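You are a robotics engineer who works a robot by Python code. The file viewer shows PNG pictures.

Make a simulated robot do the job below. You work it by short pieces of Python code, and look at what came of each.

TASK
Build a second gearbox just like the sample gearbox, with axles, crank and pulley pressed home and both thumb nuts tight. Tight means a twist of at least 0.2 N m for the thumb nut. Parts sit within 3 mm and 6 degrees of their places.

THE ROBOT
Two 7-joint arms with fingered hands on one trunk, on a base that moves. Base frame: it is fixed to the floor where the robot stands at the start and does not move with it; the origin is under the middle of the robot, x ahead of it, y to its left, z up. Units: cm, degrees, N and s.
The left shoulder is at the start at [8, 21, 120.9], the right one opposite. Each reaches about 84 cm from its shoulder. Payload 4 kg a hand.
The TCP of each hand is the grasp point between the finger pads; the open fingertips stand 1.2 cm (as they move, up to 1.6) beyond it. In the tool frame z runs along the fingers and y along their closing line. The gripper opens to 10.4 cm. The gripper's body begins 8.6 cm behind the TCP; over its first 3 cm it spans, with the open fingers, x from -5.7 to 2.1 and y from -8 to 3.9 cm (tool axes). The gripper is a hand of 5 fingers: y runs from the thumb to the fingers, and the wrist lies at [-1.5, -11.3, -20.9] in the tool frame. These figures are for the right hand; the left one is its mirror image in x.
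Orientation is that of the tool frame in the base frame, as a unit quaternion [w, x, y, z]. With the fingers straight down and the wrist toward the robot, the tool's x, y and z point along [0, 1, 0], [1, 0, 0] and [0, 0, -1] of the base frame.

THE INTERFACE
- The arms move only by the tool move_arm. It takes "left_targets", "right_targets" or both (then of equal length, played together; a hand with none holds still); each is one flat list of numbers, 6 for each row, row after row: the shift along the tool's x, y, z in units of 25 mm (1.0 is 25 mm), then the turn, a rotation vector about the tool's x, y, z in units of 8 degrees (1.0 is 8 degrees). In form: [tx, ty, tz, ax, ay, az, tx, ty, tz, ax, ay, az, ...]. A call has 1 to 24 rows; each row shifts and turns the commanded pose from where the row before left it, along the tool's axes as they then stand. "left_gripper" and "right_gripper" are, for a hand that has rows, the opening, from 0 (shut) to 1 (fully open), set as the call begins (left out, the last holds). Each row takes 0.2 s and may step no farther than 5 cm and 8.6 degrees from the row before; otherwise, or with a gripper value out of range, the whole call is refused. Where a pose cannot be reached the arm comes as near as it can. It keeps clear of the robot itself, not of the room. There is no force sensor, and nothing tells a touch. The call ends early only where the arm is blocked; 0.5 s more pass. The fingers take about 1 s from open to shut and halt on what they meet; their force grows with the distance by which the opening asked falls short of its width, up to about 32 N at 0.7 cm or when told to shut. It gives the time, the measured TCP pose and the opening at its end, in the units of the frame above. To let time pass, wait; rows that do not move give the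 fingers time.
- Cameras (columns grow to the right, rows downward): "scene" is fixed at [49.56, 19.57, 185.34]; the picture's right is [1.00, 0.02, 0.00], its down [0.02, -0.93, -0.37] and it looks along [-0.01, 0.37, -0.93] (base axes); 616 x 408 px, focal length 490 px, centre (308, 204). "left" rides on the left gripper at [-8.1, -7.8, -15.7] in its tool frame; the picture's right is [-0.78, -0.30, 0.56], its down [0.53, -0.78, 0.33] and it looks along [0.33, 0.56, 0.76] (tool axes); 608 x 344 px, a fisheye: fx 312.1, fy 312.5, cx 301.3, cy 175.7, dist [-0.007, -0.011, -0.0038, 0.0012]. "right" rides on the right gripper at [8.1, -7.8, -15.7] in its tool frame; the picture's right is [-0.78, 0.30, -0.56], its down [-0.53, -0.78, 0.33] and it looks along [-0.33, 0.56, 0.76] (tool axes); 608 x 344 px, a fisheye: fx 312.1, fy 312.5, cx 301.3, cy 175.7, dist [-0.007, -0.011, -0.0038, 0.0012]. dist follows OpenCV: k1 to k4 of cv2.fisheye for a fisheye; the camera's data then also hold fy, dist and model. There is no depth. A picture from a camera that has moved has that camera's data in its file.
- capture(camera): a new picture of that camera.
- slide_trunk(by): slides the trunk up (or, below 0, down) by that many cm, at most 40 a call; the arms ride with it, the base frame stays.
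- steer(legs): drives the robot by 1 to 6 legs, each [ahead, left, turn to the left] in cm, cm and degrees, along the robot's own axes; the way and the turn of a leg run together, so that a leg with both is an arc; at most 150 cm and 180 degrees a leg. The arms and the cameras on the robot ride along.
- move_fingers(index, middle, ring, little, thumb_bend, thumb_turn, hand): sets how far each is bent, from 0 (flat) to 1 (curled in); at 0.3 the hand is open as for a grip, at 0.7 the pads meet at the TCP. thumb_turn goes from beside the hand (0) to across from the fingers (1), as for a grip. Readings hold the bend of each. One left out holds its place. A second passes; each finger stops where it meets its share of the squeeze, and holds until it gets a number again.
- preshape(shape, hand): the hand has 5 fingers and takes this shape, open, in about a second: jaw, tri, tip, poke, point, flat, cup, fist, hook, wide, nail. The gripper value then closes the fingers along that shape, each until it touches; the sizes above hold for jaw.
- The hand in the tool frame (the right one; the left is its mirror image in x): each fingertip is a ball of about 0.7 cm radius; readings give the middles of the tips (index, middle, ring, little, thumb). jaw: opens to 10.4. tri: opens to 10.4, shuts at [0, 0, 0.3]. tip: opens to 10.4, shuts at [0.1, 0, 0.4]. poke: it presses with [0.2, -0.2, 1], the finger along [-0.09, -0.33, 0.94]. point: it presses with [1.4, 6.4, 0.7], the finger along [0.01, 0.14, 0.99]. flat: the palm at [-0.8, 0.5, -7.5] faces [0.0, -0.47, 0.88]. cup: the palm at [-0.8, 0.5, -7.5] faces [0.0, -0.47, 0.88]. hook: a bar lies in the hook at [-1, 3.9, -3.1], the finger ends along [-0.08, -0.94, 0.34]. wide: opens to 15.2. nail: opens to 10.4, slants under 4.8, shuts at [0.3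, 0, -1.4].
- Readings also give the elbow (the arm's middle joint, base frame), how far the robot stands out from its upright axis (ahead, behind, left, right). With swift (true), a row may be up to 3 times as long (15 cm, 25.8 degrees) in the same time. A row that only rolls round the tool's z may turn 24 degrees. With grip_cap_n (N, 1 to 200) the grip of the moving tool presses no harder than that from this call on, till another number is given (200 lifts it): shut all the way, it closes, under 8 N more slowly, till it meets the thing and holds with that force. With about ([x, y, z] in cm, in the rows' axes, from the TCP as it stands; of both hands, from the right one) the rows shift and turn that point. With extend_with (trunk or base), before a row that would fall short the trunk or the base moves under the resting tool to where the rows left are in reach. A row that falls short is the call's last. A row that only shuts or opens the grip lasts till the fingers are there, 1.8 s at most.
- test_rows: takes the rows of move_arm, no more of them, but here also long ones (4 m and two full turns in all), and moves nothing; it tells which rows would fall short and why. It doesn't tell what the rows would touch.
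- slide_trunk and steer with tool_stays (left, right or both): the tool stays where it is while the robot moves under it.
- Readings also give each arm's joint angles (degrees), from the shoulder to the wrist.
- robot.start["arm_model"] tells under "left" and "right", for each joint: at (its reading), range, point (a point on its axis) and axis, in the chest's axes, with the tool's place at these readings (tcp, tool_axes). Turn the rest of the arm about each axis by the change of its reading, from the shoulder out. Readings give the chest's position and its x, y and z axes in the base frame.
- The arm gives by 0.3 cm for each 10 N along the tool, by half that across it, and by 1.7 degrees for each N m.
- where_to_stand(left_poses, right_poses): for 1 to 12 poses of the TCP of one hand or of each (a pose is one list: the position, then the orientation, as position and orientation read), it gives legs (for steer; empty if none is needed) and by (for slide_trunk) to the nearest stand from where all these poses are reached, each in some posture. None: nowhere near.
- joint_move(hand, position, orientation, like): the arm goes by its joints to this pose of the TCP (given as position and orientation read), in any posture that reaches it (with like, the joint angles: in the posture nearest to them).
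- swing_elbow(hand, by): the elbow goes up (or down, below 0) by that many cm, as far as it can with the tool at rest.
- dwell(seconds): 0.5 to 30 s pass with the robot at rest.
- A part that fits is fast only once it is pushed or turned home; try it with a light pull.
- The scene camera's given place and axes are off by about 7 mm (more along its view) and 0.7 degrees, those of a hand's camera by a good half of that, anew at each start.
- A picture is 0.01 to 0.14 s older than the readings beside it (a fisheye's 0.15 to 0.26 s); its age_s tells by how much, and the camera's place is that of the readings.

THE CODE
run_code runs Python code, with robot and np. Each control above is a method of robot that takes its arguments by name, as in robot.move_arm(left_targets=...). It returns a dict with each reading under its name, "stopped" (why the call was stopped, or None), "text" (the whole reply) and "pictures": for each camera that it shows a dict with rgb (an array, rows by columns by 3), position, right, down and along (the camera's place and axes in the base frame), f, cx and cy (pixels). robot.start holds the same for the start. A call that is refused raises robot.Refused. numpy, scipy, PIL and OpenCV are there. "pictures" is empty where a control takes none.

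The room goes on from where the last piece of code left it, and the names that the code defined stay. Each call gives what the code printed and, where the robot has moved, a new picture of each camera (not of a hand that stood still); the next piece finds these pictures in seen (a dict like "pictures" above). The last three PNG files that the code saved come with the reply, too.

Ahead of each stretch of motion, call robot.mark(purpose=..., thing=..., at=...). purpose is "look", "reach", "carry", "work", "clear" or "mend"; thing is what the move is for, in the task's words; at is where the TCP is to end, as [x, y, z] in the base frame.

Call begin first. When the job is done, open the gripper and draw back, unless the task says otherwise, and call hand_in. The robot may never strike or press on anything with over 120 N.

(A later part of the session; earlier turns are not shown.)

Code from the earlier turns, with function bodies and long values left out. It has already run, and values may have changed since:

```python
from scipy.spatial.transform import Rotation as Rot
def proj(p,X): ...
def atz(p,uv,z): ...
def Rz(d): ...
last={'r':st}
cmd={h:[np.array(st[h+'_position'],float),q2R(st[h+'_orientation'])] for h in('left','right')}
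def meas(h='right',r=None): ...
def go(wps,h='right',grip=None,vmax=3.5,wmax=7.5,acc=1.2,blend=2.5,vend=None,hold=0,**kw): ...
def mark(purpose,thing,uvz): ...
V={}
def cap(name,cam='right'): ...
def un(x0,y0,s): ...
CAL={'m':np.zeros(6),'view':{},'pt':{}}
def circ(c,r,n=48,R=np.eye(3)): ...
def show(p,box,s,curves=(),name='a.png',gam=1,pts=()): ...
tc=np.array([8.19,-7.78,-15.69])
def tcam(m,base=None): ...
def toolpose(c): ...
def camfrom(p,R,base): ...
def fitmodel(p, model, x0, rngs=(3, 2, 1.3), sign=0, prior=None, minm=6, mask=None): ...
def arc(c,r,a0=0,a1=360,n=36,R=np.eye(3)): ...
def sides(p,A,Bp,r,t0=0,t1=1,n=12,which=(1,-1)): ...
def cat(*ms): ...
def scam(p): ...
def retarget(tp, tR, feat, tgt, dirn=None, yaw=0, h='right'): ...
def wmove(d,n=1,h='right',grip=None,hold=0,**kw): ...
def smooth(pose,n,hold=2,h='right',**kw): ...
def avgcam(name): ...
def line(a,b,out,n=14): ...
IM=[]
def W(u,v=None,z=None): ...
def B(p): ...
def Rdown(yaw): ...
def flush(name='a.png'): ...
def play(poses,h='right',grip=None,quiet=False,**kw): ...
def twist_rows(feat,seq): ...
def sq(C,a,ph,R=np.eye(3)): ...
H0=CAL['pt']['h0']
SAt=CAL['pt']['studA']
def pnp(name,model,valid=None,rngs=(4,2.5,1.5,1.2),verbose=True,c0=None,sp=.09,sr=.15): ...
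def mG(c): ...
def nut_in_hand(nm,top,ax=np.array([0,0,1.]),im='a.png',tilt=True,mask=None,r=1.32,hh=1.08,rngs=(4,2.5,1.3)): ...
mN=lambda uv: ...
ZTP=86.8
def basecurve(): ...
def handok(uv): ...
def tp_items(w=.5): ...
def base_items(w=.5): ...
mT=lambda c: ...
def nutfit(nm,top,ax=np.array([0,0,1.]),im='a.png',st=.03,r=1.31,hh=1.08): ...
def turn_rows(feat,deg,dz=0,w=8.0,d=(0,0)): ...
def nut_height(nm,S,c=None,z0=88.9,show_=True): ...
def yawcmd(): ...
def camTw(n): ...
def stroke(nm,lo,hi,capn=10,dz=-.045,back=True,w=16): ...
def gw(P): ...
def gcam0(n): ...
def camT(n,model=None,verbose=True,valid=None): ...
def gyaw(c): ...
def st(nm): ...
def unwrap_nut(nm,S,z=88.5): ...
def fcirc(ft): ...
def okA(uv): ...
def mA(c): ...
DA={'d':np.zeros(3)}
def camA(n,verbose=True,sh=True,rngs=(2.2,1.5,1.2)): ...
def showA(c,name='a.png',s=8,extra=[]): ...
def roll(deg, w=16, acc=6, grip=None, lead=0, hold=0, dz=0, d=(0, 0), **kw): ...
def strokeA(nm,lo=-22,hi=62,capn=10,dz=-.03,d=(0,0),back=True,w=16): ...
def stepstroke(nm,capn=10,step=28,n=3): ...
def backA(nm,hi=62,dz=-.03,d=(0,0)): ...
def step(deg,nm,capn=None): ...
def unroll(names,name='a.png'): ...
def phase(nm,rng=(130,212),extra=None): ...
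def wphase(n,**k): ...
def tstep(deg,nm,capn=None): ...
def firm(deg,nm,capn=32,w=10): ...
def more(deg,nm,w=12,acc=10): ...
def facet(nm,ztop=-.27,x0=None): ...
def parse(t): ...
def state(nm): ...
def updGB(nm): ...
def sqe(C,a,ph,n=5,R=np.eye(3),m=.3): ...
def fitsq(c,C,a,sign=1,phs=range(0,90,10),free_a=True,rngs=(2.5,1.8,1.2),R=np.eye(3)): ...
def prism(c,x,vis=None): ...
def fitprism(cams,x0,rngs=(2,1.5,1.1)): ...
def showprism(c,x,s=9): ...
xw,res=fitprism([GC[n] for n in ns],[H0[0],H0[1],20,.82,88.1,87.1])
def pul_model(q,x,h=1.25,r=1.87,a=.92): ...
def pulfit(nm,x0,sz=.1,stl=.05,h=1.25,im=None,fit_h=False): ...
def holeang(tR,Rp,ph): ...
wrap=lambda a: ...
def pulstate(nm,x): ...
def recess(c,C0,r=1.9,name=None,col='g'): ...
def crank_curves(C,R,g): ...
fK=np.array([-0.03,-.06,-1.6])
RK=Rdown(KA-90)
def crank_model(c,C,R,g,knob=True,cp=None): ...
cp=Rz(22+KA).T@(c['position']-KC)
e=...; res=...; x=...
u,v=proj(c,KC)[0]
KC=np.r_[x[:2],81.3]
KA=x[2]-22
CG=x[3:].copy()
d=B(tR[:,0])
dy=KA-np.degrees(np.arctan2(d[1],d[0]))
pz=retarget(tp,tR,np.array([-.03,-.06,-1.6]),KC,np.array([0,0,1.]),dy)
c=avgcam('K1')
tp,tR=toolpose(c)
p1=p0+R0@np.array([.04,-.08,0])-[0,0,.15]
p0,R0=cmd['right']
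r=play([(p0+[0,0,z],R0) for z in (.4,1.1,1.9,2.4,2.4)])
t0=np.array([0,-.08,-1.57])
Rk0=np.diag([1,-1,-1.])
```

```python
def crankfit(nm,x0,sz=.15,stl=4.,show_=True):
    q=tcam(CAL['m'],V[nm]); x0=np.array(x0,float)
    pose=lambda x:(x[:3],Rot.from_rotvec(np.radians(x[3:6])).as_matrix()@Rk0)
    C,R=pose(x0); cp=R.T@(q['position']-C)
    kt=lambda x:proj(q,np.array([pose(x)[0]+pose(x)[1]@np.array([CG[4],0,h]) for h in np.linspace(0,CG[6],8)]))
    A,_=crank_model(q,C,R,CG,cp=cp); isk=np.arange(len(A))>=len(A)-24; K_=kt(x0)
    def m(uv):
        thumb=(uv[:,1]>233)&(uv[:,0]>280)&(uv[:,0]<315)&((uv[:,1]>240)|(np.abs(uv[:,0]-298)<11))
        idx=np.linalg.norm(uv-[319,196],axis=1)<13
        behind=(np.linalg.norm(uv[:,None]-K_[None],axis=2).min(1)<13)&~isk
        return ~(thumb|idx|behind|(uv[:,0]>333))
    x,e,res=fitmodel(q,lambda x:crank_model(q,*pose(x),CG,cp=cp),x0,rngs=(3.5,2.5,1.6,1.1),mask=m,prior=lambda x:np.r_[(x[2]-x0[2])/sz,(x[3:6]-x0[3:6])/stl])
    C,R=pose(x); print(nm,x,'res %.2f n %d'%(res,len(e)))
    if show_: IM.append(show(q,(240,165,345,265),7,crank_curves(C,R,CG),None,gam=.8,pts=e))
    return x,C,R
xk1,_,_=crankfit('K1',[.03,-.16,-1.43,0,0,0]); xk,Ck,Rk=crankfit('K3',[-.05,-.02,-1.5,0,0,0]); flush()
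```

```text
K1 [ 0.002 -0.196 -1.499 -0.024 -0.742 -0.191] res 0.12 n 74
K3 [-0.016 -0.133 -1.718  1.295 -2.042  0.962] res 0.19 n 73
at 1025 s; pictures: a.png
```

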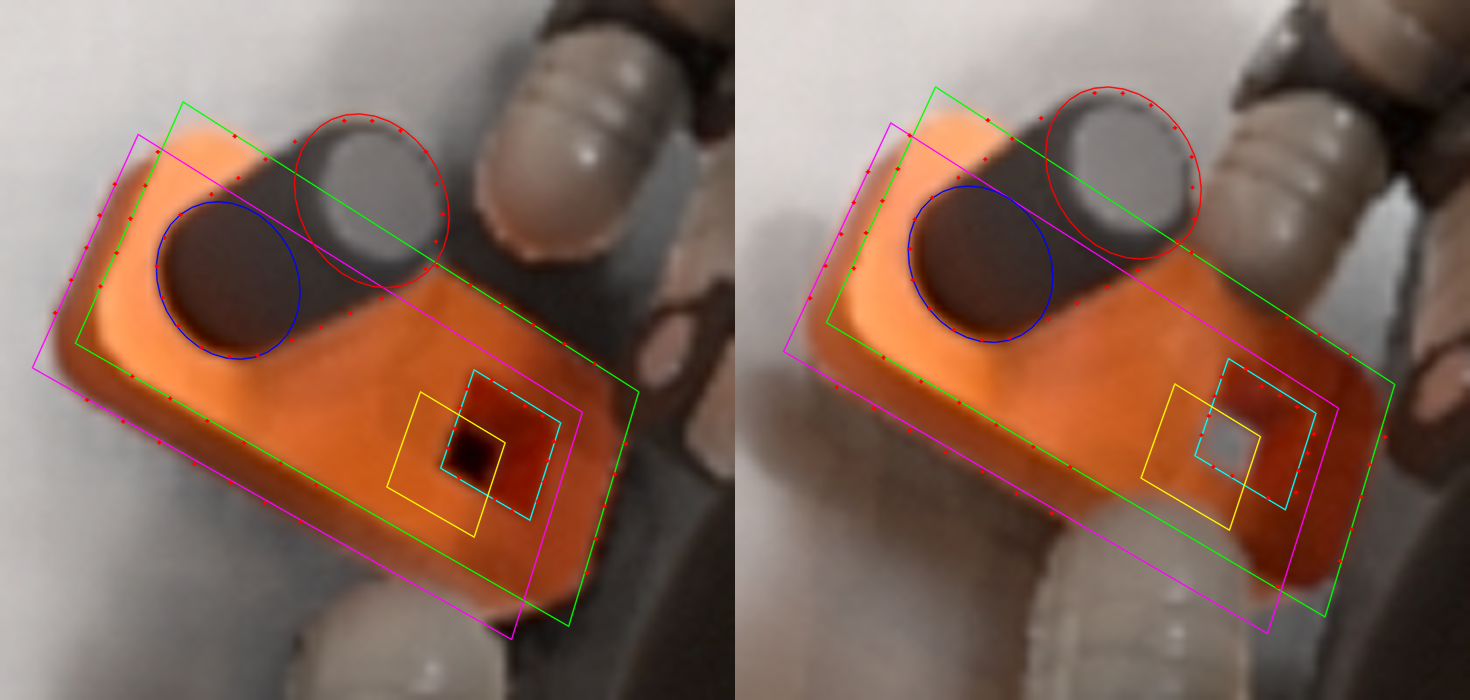

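```python
WS0=np.r_[xw[:2],88.15]; WS0[:2]=(WS0[:2]*2+H0[:2])/3
botK=Ck+Rk@np.array([0,0,-CG[3]])+[0,0,.05]
t=B(cmd['right'][0]); e=B(gw(WS0)+[0,0,.7]-Rdown(80.5)@botK)+[-.08,.15,-.15]; print(e); mark('carry','crank',e)
r=go([(t[0]+.3,t[1]+1,85.5,86),(80,44,90,84),(85.3,63,90.6,81),(e[0],e[1],e[2]+1.6,80.5),(*e,80.5)],vmax=3.2,acc=1.1,blend=2.5,vend=.25,hold=2)
print(r['right_fingertips'],r['right_joint angles'])
cap('K4'); xk4,Ck,Rk=crankfit('K4',xk)
DA['d']=np.zeros(3); c=camA('K4',rngs=(4,2.5,1.5,1.2)); tp,tR=toolpose(c)
IM.append(show(c,(120,60,400,344),2.5,[circ(np.r_[SAt[:2],88.535],1.31),sq(WS0,.87,xw[2]),circ(np.r_[CAL['pt']['h1'][:2],ZTP],.44)],None,pts=CAL['e']) if False else show(c,(120,60,400,344),3,[circ(np.r_[SAt[:2],88.535],1.31),sq(WS0,.87,xw[2]),circ(np.r_[CAL['pt']['h1'][:2],ZTP],.44)],None,pts=CAL['e'])); flush()
print(B(tp+tR@(Ck+Rk@np.array([0,0,-CG[3]]))-WS0))
```

```text
[85.895 69.258 87.834]
t=1029.9 right uvz [85.959 69.058 88.03 ] err [ 0.063 -0.201  0.196] rot err [0.141 0.079 0.016] gap 1.67 stopped None
[[0.39, 1.53, -1.23], [-0.87, -0.34, -5.96], [-2.53, -0.39, -6.49], [-3.7, -0.61, -6.98], [0.33, -1.67, -1.5]] [3.3, 61.2, 20.5, 23.4, 18.9, -74.1, -80.0]
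K4 [-0.051 -0.113 -1.715  1.504 -2.328 -0.113] res 0.12 n 72
pnp K4 [ 0.024 -0.094  0.029  0.278 -0.163 -0.201] med 0.13 n 45
[-0.036  0.175  0.94 ]
at 1030 s; pictures: scene, right, a.png
```

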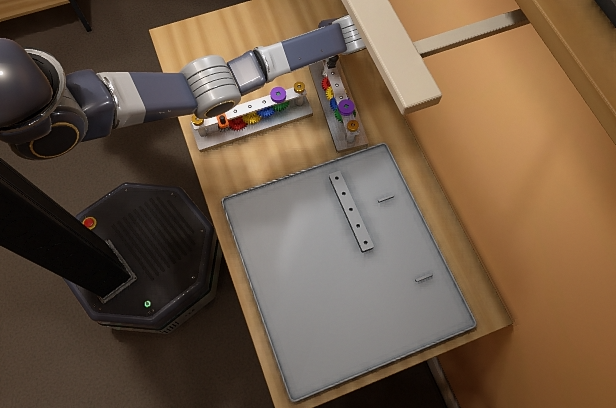

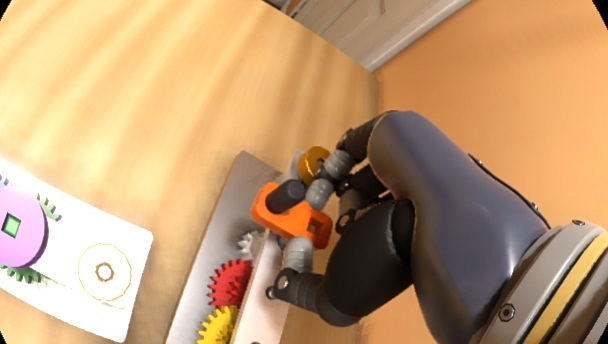

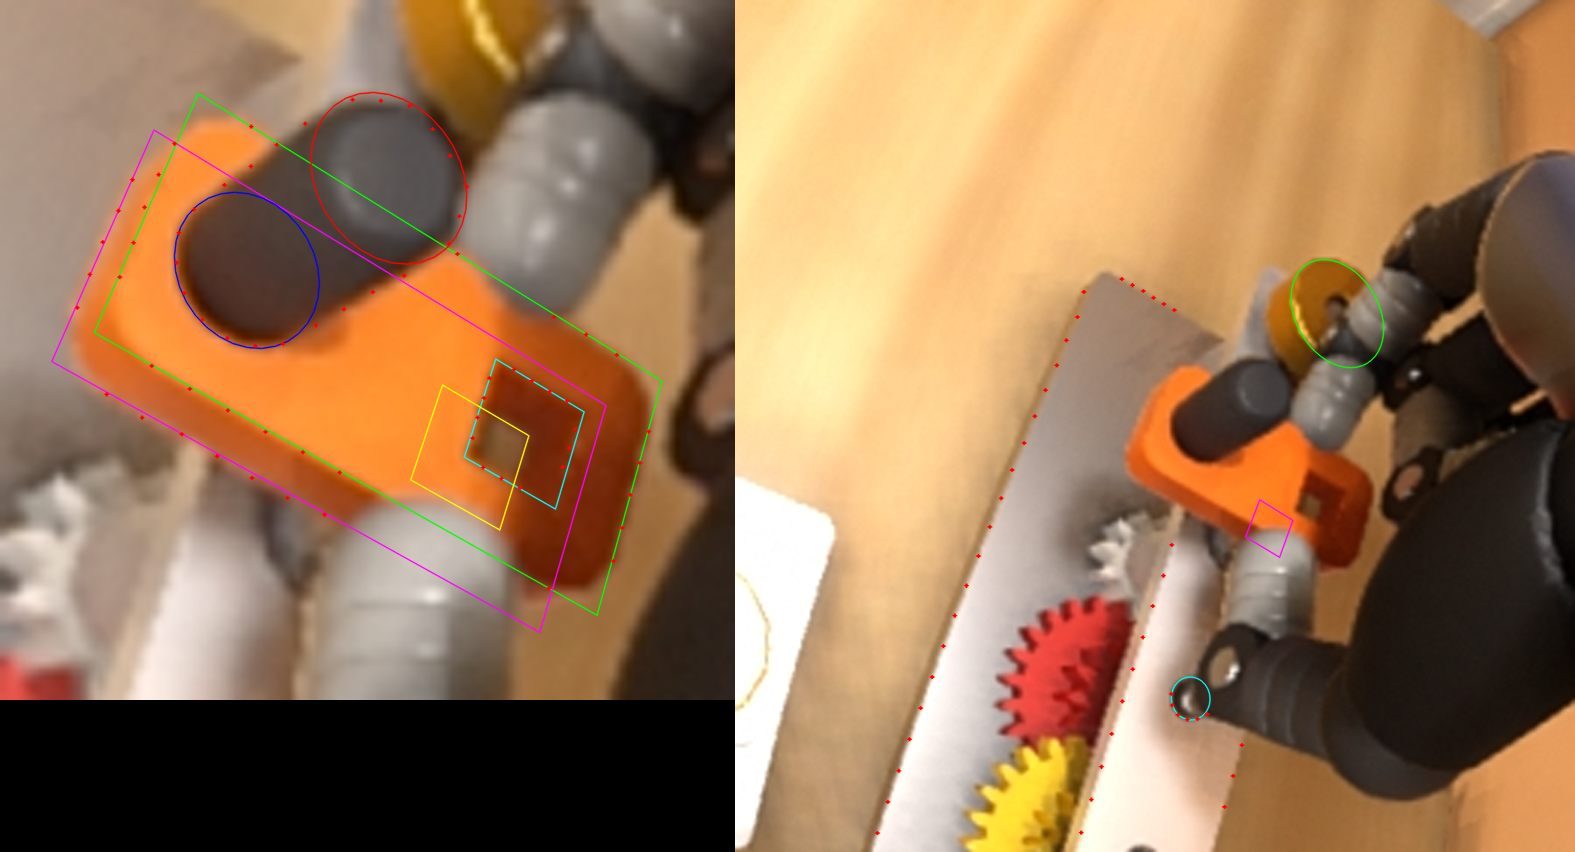

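```python
q=tcam(CAL['m'],V['K4'])
for px in [(319,194),(331,167),(349,138)]:
    d=un(q,px) if False else None
    a=atz(q,px,0); d=a-q['position']; k=(.4-q['position'][0])/d[0]; print(px,q['position']+k*d)
def okK(uv): return okA(uv)&~((uv[:,0]>245)&(uv[:,1]>175)&(uv[:,1]<238))&~((uv[:,0]>268)&(uv[:,1]>235)&(uv[:,1]<312))
def camK(n,verbose=False):
    c0=gcam0(n); t_,R_=toolpose(c0); c0=camfrom(t_+DA['d'],R_,V[n])
    return pnp(n,mA,valid=okK,c0=c0,rngs=(3,2,1.5,1.2),verbose=verbose,sp=.1,sr=.25)
bias=np.array([0,0,.06,0,.7,.15])
def crankstate(nm,x0,new=True):
    if new: cap(nm)
    x,C,R=crankfit(nm,x0); c=camK(nm); tp,tR=toolpose(c)
    Rb=Rot.from_rotvec(np.radians(x[3:6]+bias[3:])).as_matrix()@Rk0; ray=(C-tc)/(C-tc)[2]; Cb=C+ray*bias[2]; bot=Cb+Rb@np.array([0,0,-CG[3]])
    d=B(tR@Rb[:,0]); an=np.degrees(np.arctan2(d[1],d[0]))%360; up=B(tR@Rb[:,2])
    print('off',B(tp+tR@bot-WS0),'tilt',np.degrees(up[:2]),'dir %.1f'%an,'tcp',B(tp-WS0))
    IM.append(show(c,(298,213,328,243),22,[sq(WS0,.87,xw[2]),(tp+sq(bot,.92,0,Rb)@tR.T,3),(tp+sq(Cb,.92,0,Rb)@tR.T,2)],None,gam=.6))
    return x,c,tp,tR,bot,Rb,an
x,c,tp,tR,bot,Rb,an=crankstate('K4',xk4,False); IM.clear()
DA['d']=tp-toolpose(gcam0('K4'))[0]
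pz=retarget(tp,tR,bot,WS0+[0,0,.15],-Rb[:,2],175.2-an); mark('carry','crank',B(pz[0])); smooth(pz,4,hold=2)
x,c,tp,tR,bot,Rb,an=crankstate('K5',x); flush()
```

```text
(319, 194) [ 0.4    1.819 -1.825]
(331, 167) [ 0.4    3.709 -2.203]
(349, 138) [ 0.4    5.581 -3.28 ]
K4 [-0.051 -0.113 -1.715  1.537 -2.337 -0.135] res 0.11 n 72
off [-0.007  0.187  0.896] tilt [-1.412  1.469] dir 176.2 tcp [-0.111  0.298  0.044]
t=1031.2 right uvz [85.813 68.804 87.36 ] err [-0.055 -0.291  0.266] rot err [-0.14  -0.229 -0.035] gap 1.68 stopped None
K5 [-0.047 -0.103 -1.703  1.015 -3.554 -0.032] res 0.16 n 74
off [-0.098 -0.055  0.144] tilt [-1.591  0.015] dir 174.9 tcp [-0.229  0.058 -0.693]
at 1031 s; pictures: scene, right, a.png
```

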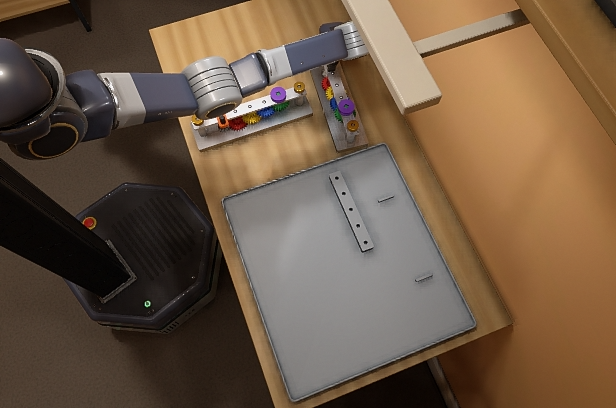

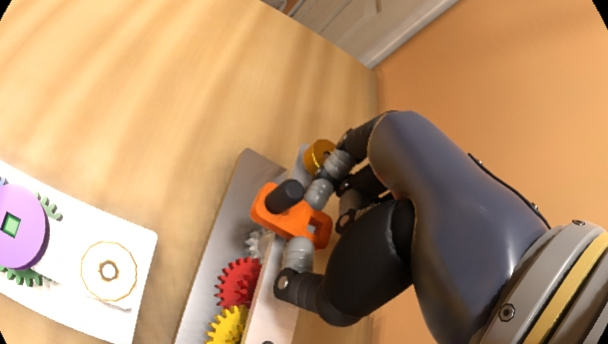

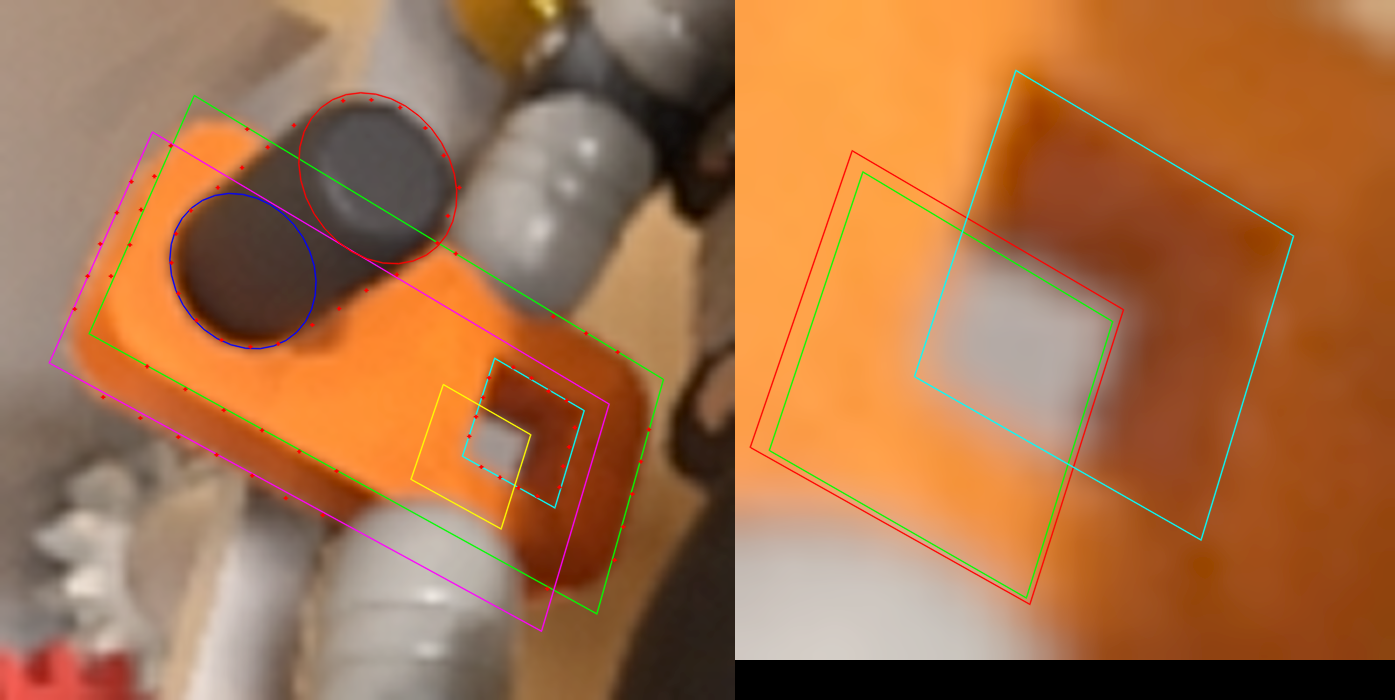

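```python
pz=retarget(tp,tR,bot,WS0+W(.02,.02,.12),-Rb[:,2],175.2-an); p0,R0=cmd['right']; rv=Rot.from_matrix(R0.T@pz[1]).as_rotvec()
ps=[(p0+(pz[0]-p0)*a-[0,0,z],R0@Rot.from_rotvec(rv*a).as_matrix()) for a,z in ((.7,0),(1,.05),(1,.2),(1,.38),(1,.48),(1,.48),(1,.48))]
mark('carry','crank',B(ps[-1][0])); r=play(ps); print(r['right_fingertips'][0],r['right_fingertips'][4])
x,c,tp,tR,bot,Rb,an=crankstate('K6',x); flush()
```

```text
t=1032.7 right uvz [85.986 68.939 86.86 ] err [ 0.017 -0.221  0.265] rot err [ 0.324 -0.442 -0.415] gap 1.61 stopped None
[0.36, 1.46, -1.25] [0.21, -1.79, -1.38]
K6 [-0.042 -0.134 -1.698  0.38  -4.724 -3.562] res 0.16 n 73
off [ 0.05  -0.001 -0.456] tilt [-1.333 -0.972] dir 178.5 tcp [-0.113  0.138 -1.283]
at 1033 s; pictures: scene, right, a.png
```

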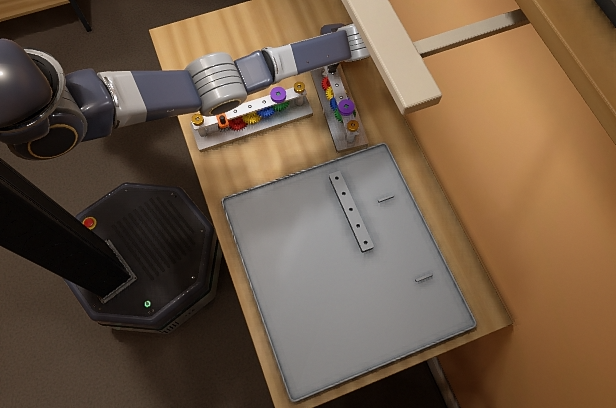

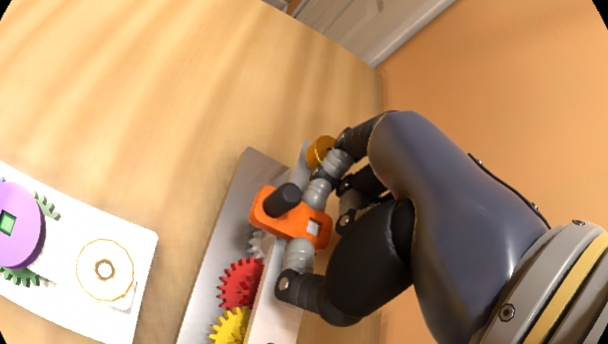

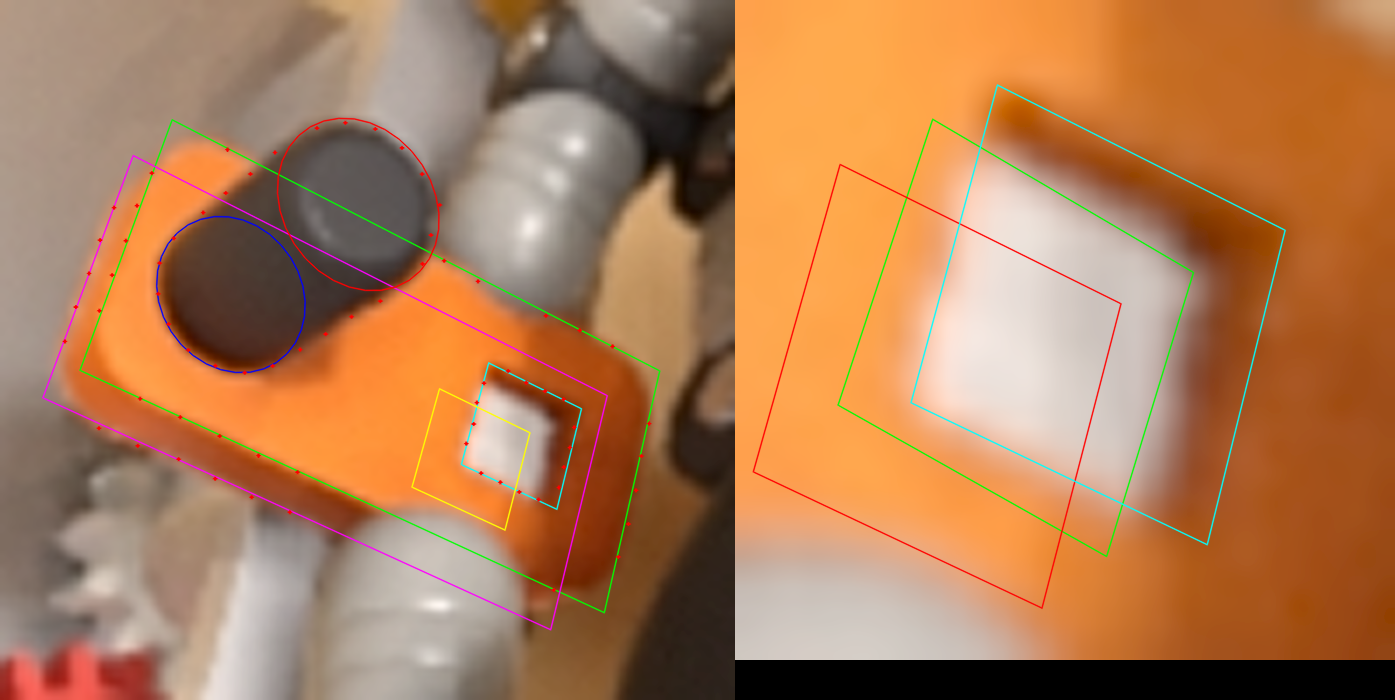

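```python
p0,R0=cmd['right']; mark('clear','crank',B(p0)+[0,0,3])
r=wmove((0,0,0),1,grip=.24); print(r['right_fingertips'][0],r['right_fingertips'][4]); cap('K7')
y=R0[:,1]
r=play([(p0-y*a+[0,0,z],R0) for a,z in ((.08,.3),(.1,.9),(.1,1.8),(.1,2.8),(.1,3.6),(.1,4.1),(.1,4.3),(.1,4.3),(.1,4.3))]); cap('K8')
c=camK('K8',True); tp,tR=toolpose(c)
def crank_world(nm,c,C0,an0,mask=None):
    pose=lambda x:(x[:3],Rz(x[3]+22)); cp=Rz(an0+22).T@(c['position']-C0)
    x,e,res=fitmodel(c,lambda x:crank_model(c,*pose(x),CG,cp=cp),np.r_[C0,an0],rngs=(3.5,2.5,1.6,1.1),mask=mask,prior=lambda x:np.r_[(x[:2]-C0[:2])/.01])
    print(nm,B(x[:3]-WS0),'top z %.3f dir %.1f res %.2f'%(x[2],x[3],res)); u,v=proj(c,x[:3])[0]
    IM.append(show(c,(u-65,v-55,u+30,v+35),8,crank_curves(*pose(x),CG)+[sq(WS0,.87,x[3]+22)],None,gam=.8,pts=e)); return x
xc=crank_world('K8',c,np.r_[WS0[:2],88.35],178.5,mask=lambda uv:~((uv[:,1]>243)&(uv[:,0]>278))); flush()
```

```text
t=1034.0 right uvz [85.88  68.809 86.69 ] err [-0.089 -0.35   0.095] rot err [ 0.251 -0.304 -0.183] gap 2.28 stopped None
[0.27, 1.68, -1.39] [0.2, -2.09, -1.39]
t=1036.0 right uvz [85.826 68.863 91.07 ] err [-0.125 -0.198  0.178] rot err [ 0.028 -0.238 -0.291] gap 2.58 stopped None
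pnp K8 [-0.003  0.045 -0.005  0.077 -0.166 -0.419] med 0.18 n 54
K8 [-0.063  0.026  0.228] top z 88.378 dir 180.9 res 0.38
at 1036 s; pictures: scene, right, a.png
```

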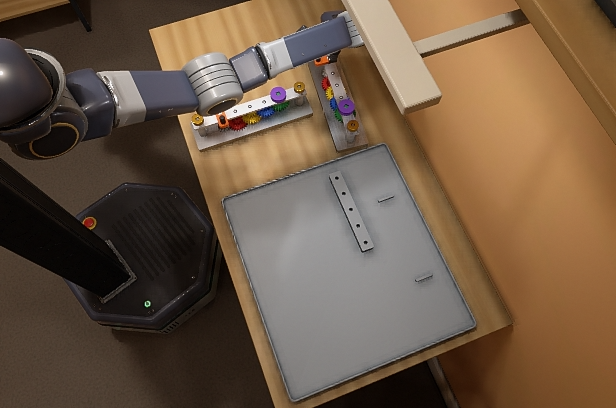

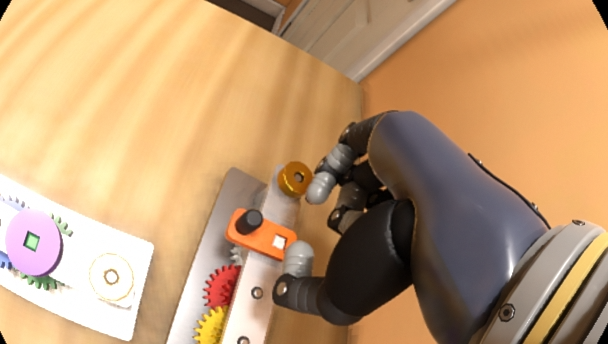

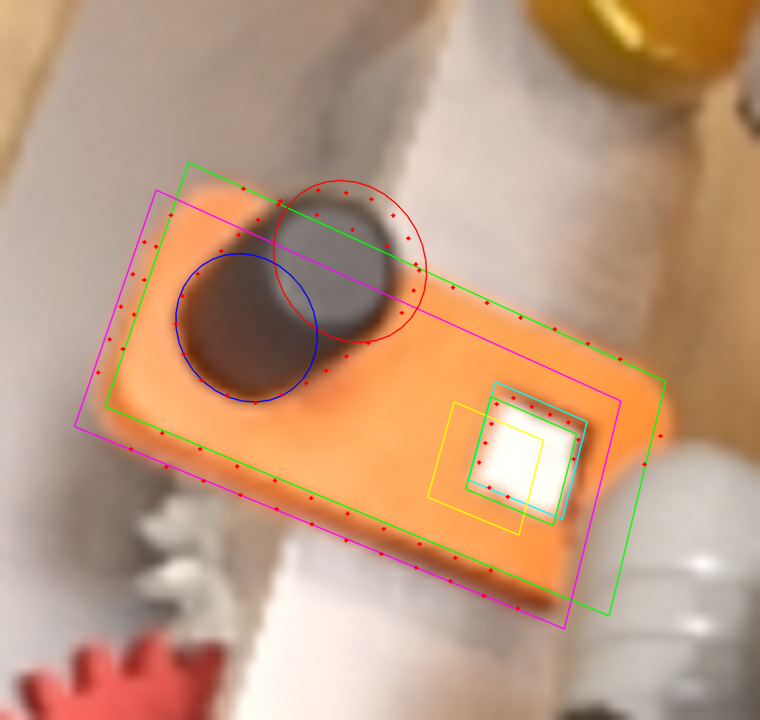

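```python
KT=np.r_[WS0[:2]+W(-.03,.01,0)[:2],88.35]
d=B(tR[:,0]); dy=181-np.degrees(np.arctan2(d[1],d[0]))%360; print(dy)
dy=min(dy,0)  # keep the arm's reach
pz=retarget(tp,tR,np.array([-.05,.42,1.13]),KT+[0,0,.55],np.array([0,0,1.]),dy); mark('reach','crank',B(pz[0]))
r=robot.preshape(shape='tri',hand='right'); last['r']=r
p0,R0=cmd['right']; rv=Rot.from_matrix(R0.T@pz[1]).as_rotvec()
ps=[(p0+(pz[0]-p0)*a,R0@Rot.from_rotvec(rv*a).as_matrix()) for a in (0,0,.05,.2,.45,.7,.9,1,1,1)]
r=play(ps,grip=.02,grip_cap_n=32); print(r['right_fingertips'])
cap('K9'); c=camK('K9',True); tp,tR=toolpose(c); ft=np.array(r['right_fingertips']); print([B(tp+tR@ft[i]-KT) for i in (0,1,4)])
show(c,(200,150,380,320),5,crank_curves(KT,Rz(181+22),CG),'a.png',gam=.8);
```

```text
5.682747406645035
t=1043.9 right uvz [85.975 68.512 90.16 ] err [-0.009 -0.059  0.345] rot err [ 0.218  0.054 -0.289] gap 0.36 stopped None
[[0.89, 0.79, 0.39], [-0.93, 0.82, 0.41], [-2.52, -0.71, -5.56], [-3.62, -0.83, -6.16], [0.06, -0.86, 0.32]]
pnp K9 [-0.006  0.055  0.001  0.025 -0.22  -0.321] med 0.14 n 62
[array([-0.864,  0.498,  1.431]), array([0.952, 0.375, 1.398]), array([-0.175, -1.216,  1.494])]
at 1044 s; pictures: scene, right, a.png
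```

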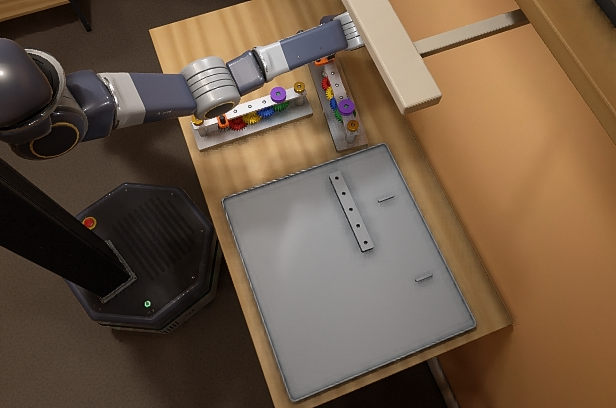

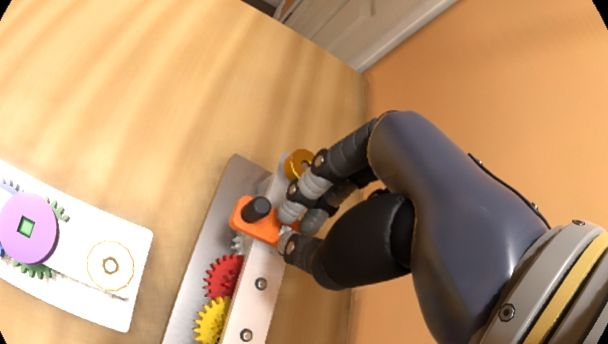

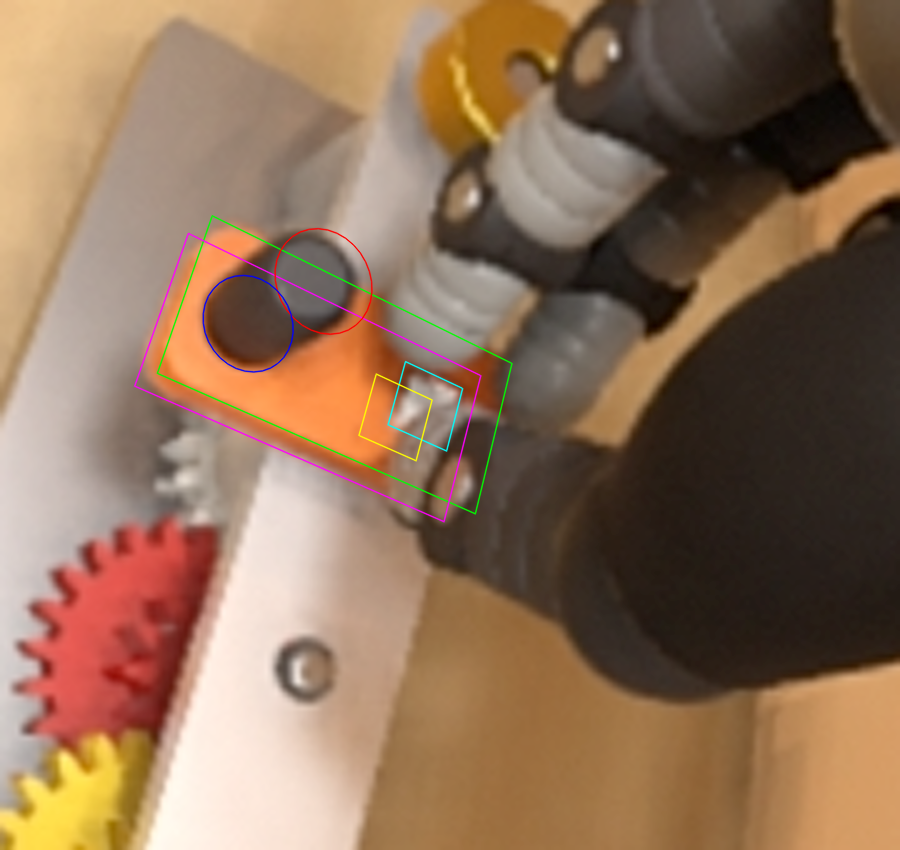

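```python
p0,R0=cmd['right']; mark('work','crank',B(p0+W(-.12,0,-2.15)))
r=play([(p0+W(-.12*min(1,b*3),0,-2.15*b),R0) for b in (.12,.28,.42,.56,.7,.84,.95,1,1,1)]); print(r['right_fingertips'])
cap('K10'); c=camK('K10',True); tp,tR=toolpose(c); ft=np.array(r['right_fingertips']); print([B(tp+tR@ft[i]-KT) for i in (0,1,4)])
IM.clear()
xc=crank_world('K10',c,np.r_[WS0[:2],88.2],181,mask=lambda uv:uv[:,0]<280); flush()
```

```text
t=1046.5 right uvz [85.932 68.432 89.18 ] err [ 0.068 -0.139  1.515] rot err [ 0.768 -0.105 -0.519] gap 0.26 stopped None
[[0.81, 0.68, 0.37], [-0.96, 0.73, 0.32], [-2.52, -0.71, -5.56], [-3.62, -0.83, -6.16], [0.06, -0.86, 0.32]]
pnp K10 [-0.044  0.017  0.102  0.05  -0.135 -0.41 ] med 0.19 n 49
[array([-0.83 ,  0.467,  0.363]), array([0.938, 0.361, 0.406]), array([-0.217, -1.133,  0.393])]
K10 [ 0.046 -0.019  0.059] top z 88.209 dir 179.0 res 0.14
at 1046 s; pictures: scene, right, a.png
```

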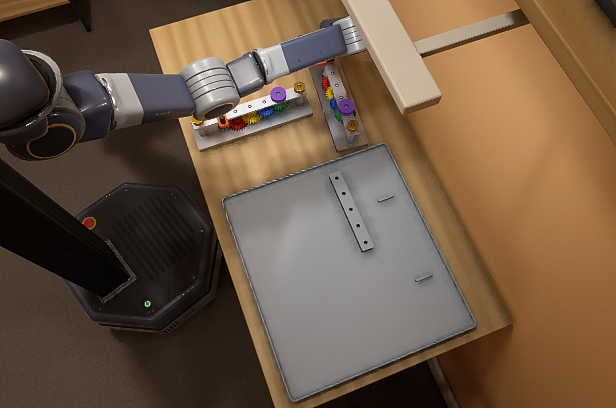

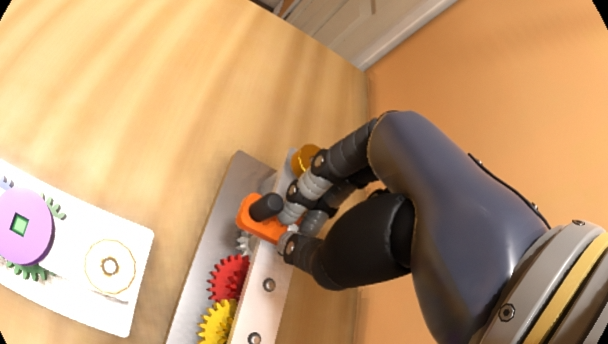

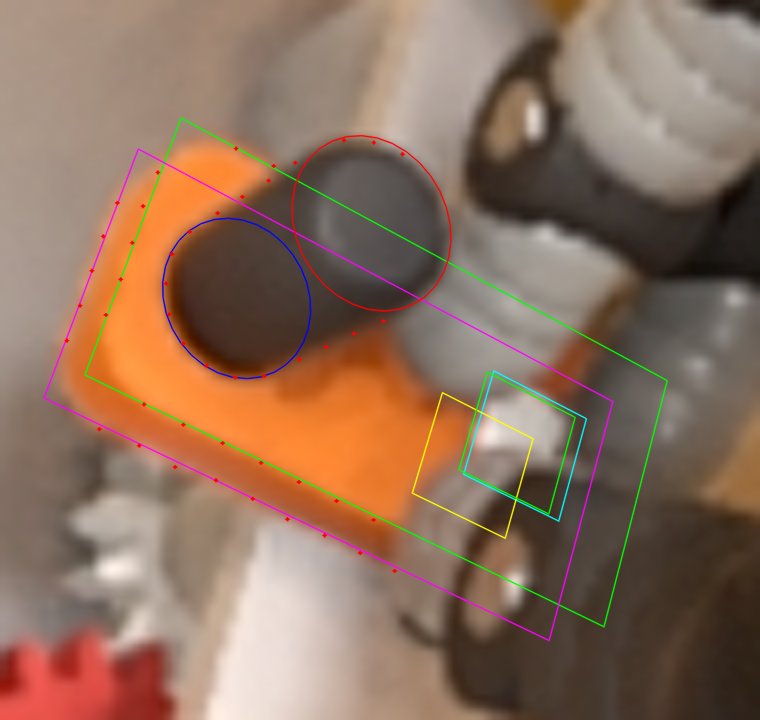

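```python
p0,R0=cmd['right']; mark('reach','crank',B(p0+[0,0,1.9]))
r=play([(p0+[0,0,z],R0) for z in (.4,1.0,1.55,1.9)],quiet=True)
p1=cmd['right'][0]; sh=R0@np.array([.33,.38,0])
r=play([(p1+sh*a+[0,0,z],R0) for a,z in ((.4,.05),(.9,.05),(1,0),(1,0),(1,0))],grip=.31,grip_cap_n=8); print(r['right_fingertips'])
cap('K11'); c=camK('K11',True); tp,tR=toolpose(c); ft=np.array(r['right_fingertips']); print([B(tp+tR@ft[i]-KT) for i in (0,1,4)])
xc=crank_world('K11',c,np.r_[WS0[:2],88.15],179.5,mask=lambda uv:~((uv[:,1]>252)&(uv[:,0]>262))); flush()
```

```text
t=1048.9 right uvz [85.676 68.946 89.76 ] err [ 0.069 -0.058  0.193] rot err [ 0.14   0.196 -0.402] gap 3.27 stopped None
[[0.81, 2.31, 0.35], [-0.75, 2.21, 0.4], [-2.52, -0.71, -5.56], [-3.62, -0.83, -6.16], [-0.02, -2.39, 0.3]]
pnp K11 [ 0.005  0.051 -0.068  0.034 -0.177 -0.294] med 0.15 n 49
[array([-1.017,  2.331,  1.182]), array([0.528, 2.097, 1.117]), array([-0.594, -2.423,  1.227])]
K11 [ 0.049 -0.019  0.063] top z 88.213 dir 179.4 res 0.17
at 1049 s; pictures: scene, right, a.png
```

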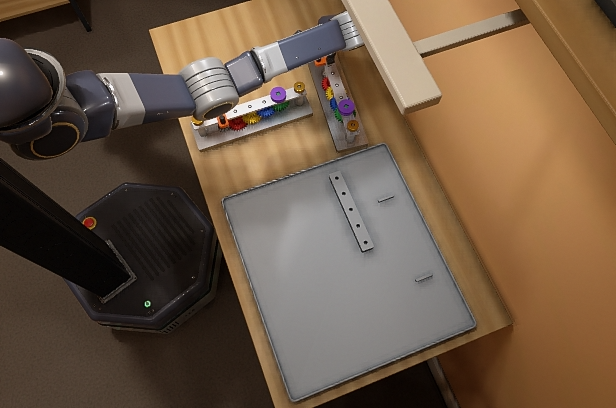

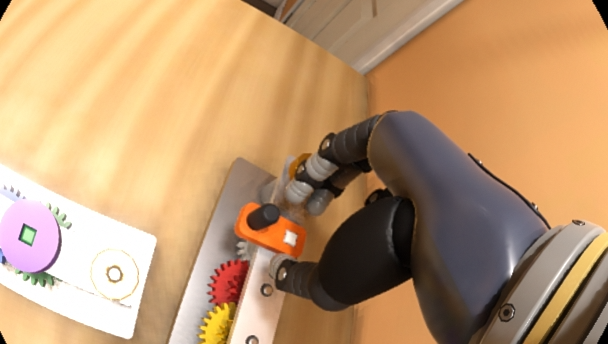

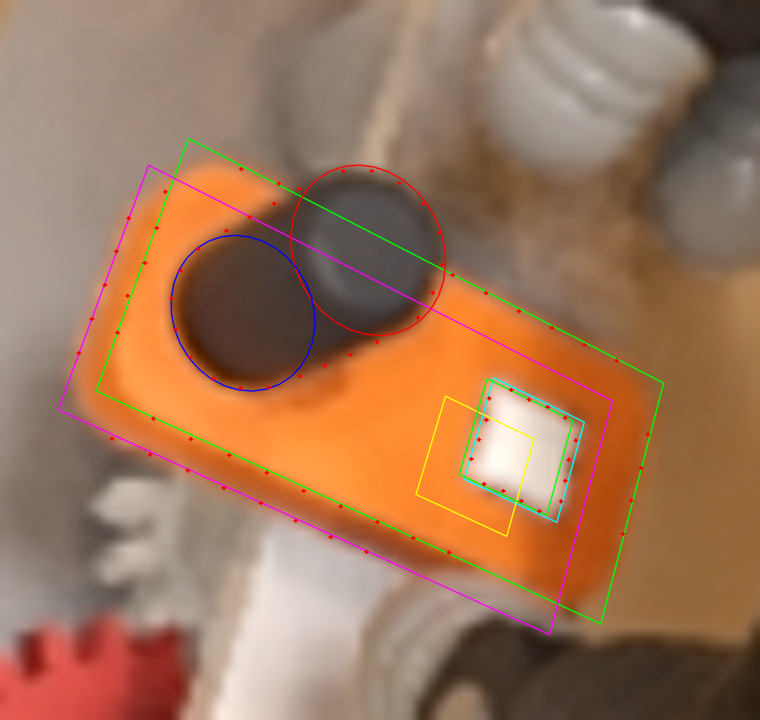

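```python
pz=retarget(tp,tR,np.array([-.33,-.03,.38]),np.r_[xc[:2],87.85],np.array([0,0,1.]),3); mark('reach','crank',B(pz[0]))
r=smooth(pz,4,hold=0)
r=wmove((0,0,0),1,grip=0,grip_cap_n=1.5); print(r['right_fingertips'])
cap('K12'); p0,R0=cmd['right']; mark('work','crank',B(p0+[0,0,.55]))
r=play([(p0+[0,0,z],R0) for z in (0,0,.15,.35,.5,.55,.55,.55)]); print(r['right_fingertips']); cap('K13')
for n,z in (('K12',88.2),('K13',88.5)):
    c=camK(n); xc2=crank_world(n,c,np.r_[xc[:2],z],179.5,mask=lambda uv:~((uv[:,1]>243)&(uv[:,0]>268)))
flush()
```

```text
t=1050.1 right uvz [85.705 68.858 88.52 ] err [-0.068 -0.186  0.598] rot err [-0.077 -0.252 -0.403] gap 3.28 stopped None
t=1051.4 right uvz [85.721 69.003 88.36 ] err [-0.053 -0.041  0.438] rot err [-0.048 -0.141 -0.289] gap 1.81 stopped None
[[0.91, 1.5, 0.5], [-0.83, 1.71, 0.36], [-2.54, -0.75, -5.72], [-3.55, -0.84, -6.39], [-0.03, -1.93, 0.29]]
t=1053.5 right uvz [85.663 68.994 88.75 ] err [-0.11  -0.05   0.278] rot err [-0.048 -0.141 -0.289] gap 2.01 stopped None
[[0.91, 1.5, 0.5], [-0.91, 1.65, 0.33], [-2.47, -0.72, -5.71], [-3.55, -0.84, -6.39], [0.09, -1.95, 0.17]]
K12 [ 0.055 -0.022 -0.005] top z 88.145 dir 182.1 res 0.19
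K13 [ 0.102 -0.041  0.174] top z 88.324 dir 183.8 res 0.22
at 1053 s; pictures: scene, right, a.png
```

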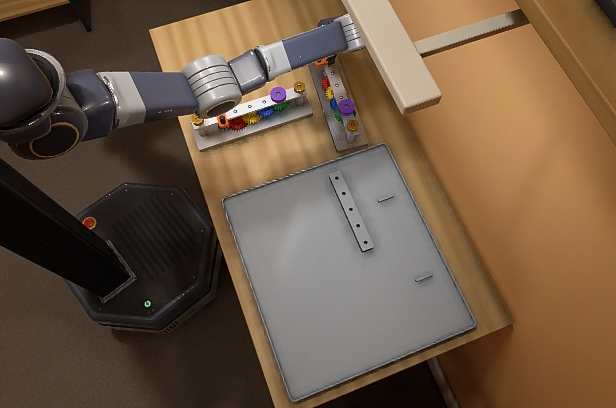

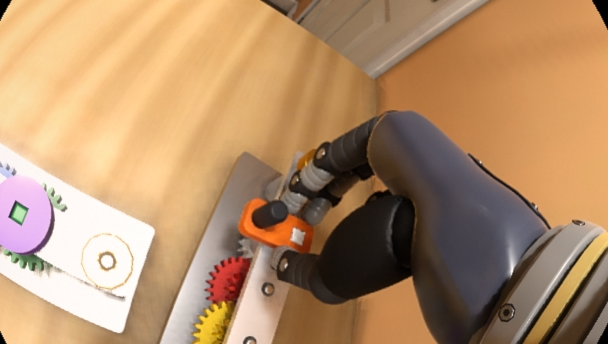

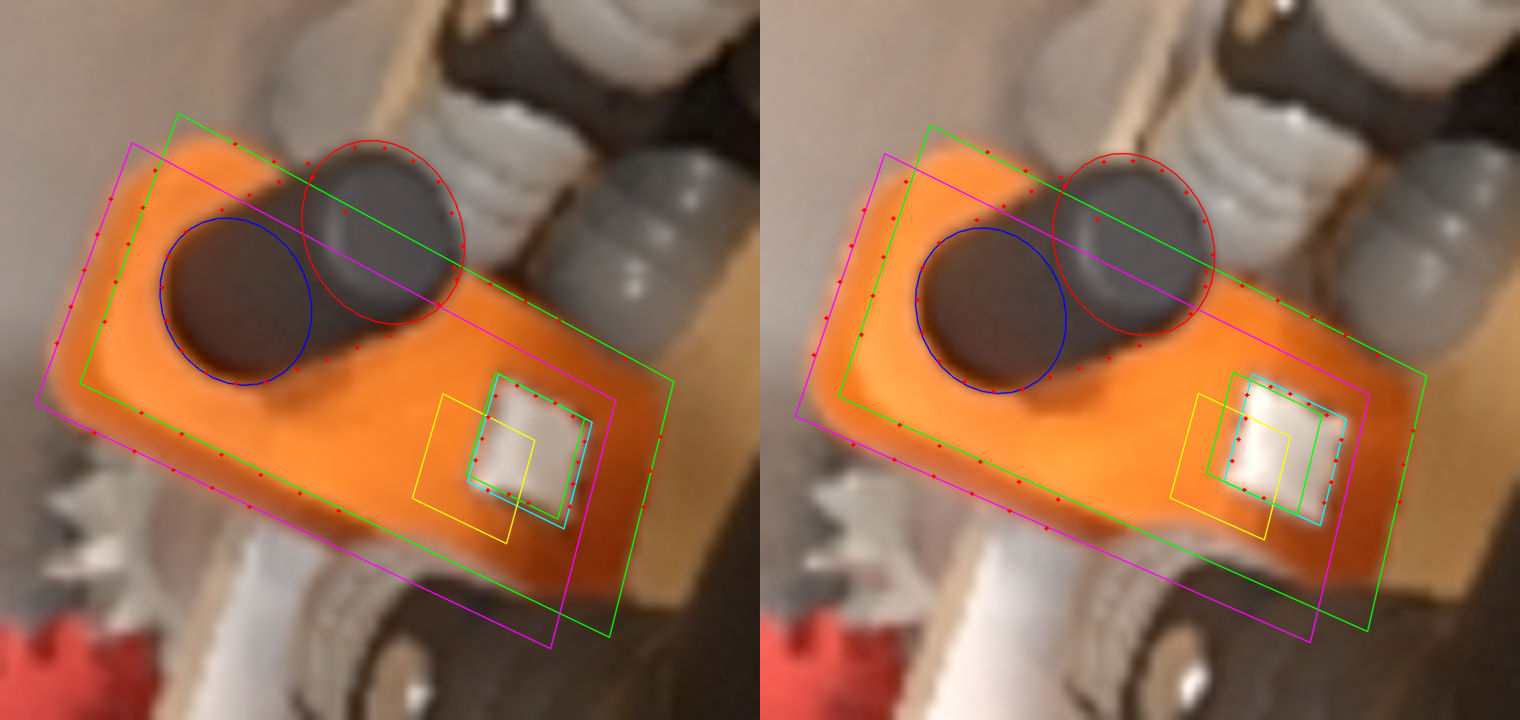

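```python
feat=np.array([-.33,-.03,.38])
ps=twist_rows(feat,[(-1,0,0,-.2),(-2.5,0,0,-.45),(-3.5,0,0,-.55),(-3.5,0,0,-.55)]); mark('work','crank',B(ps[-1][0])); r=play(ps)
p=B(cmd['right'][0]); mark('clear','crank',p+[0,0,4.5])
r=wmove((0,0,0),1,grip=.26,grip_cap_n=8,quiet=True)
r=go([(p[0],p[1],p[2]+4.6)],vmax=1.5,acc=.5,hold=2); cap('K14')
c=camK('K14',True); xc3=crank_world('K14',c,np.r_[xc[:2],88.2],181,mask=lambda uv:~((uv[:,1]>243)&(uv[:,0]>268))); flush()
```

```text
t=1054.5 right uvz [85.845 68.964 88.44 ] err [ 0.067 -0.1    0.518] rot err [ 0.252 -0.344 -0.016] gap 1.94 stopped None
t=1057.5 right uvz [85.826 68.863 92.82 ] err [ 0.048 -0.2    0.298] rot err [ 0.174 -0.202 -0.016] gap 2.81 stopped None
pnp K14 [-0.061  0.043  0.014  0.129 -0.18  -0.335] med 0.20 n 67
K14 [ 0.048 -0.018  0.095] top z 88.245 dir 181.2 res 0.15
at 1058 s; pictures: scene, right, a.png
```

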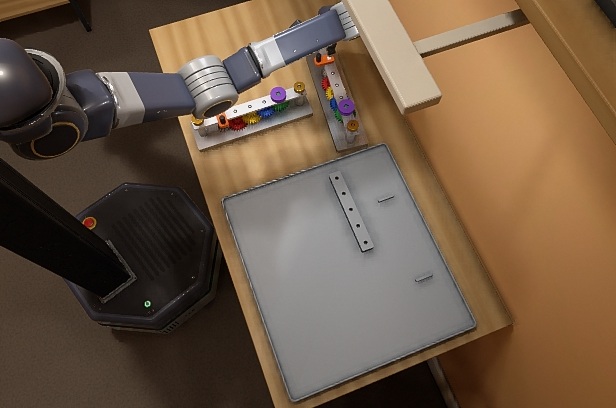

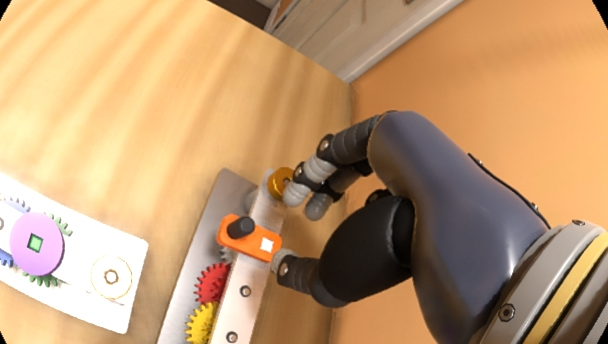

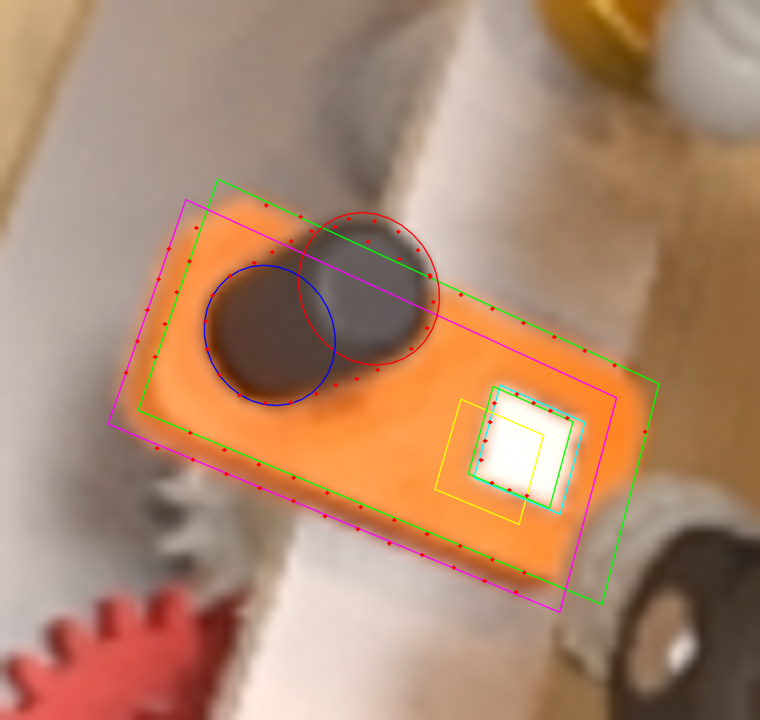

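```python
p=B(cmd['right'][0]); mark('clear','gearbox',(73,38,96))
r=go([(p[0]-1,p[1]-3,95.5,74),(73,38,96,30)],grip=1.0,grip_cap_n=200,blend=3,hold=2)
cap('Z0'); s=scam(robot.capture(camera='scene')['pictures']['scene'])
IM.append(show(s,(180,20,400,165),6,[],None)); flush('a.png')
show(V['Z0'],(0,0,330,344),4,[],'b.png');
```

```text
t=1061.2 right uvz [72.928 37.739 95.95 ] err [-0.072 -0.261 -0.05 ] rot err [ 0.173 -0.15   0.079] gap 9.7 stopped None
at 1061 s; pictures: scene, right, a.png, b.png
```

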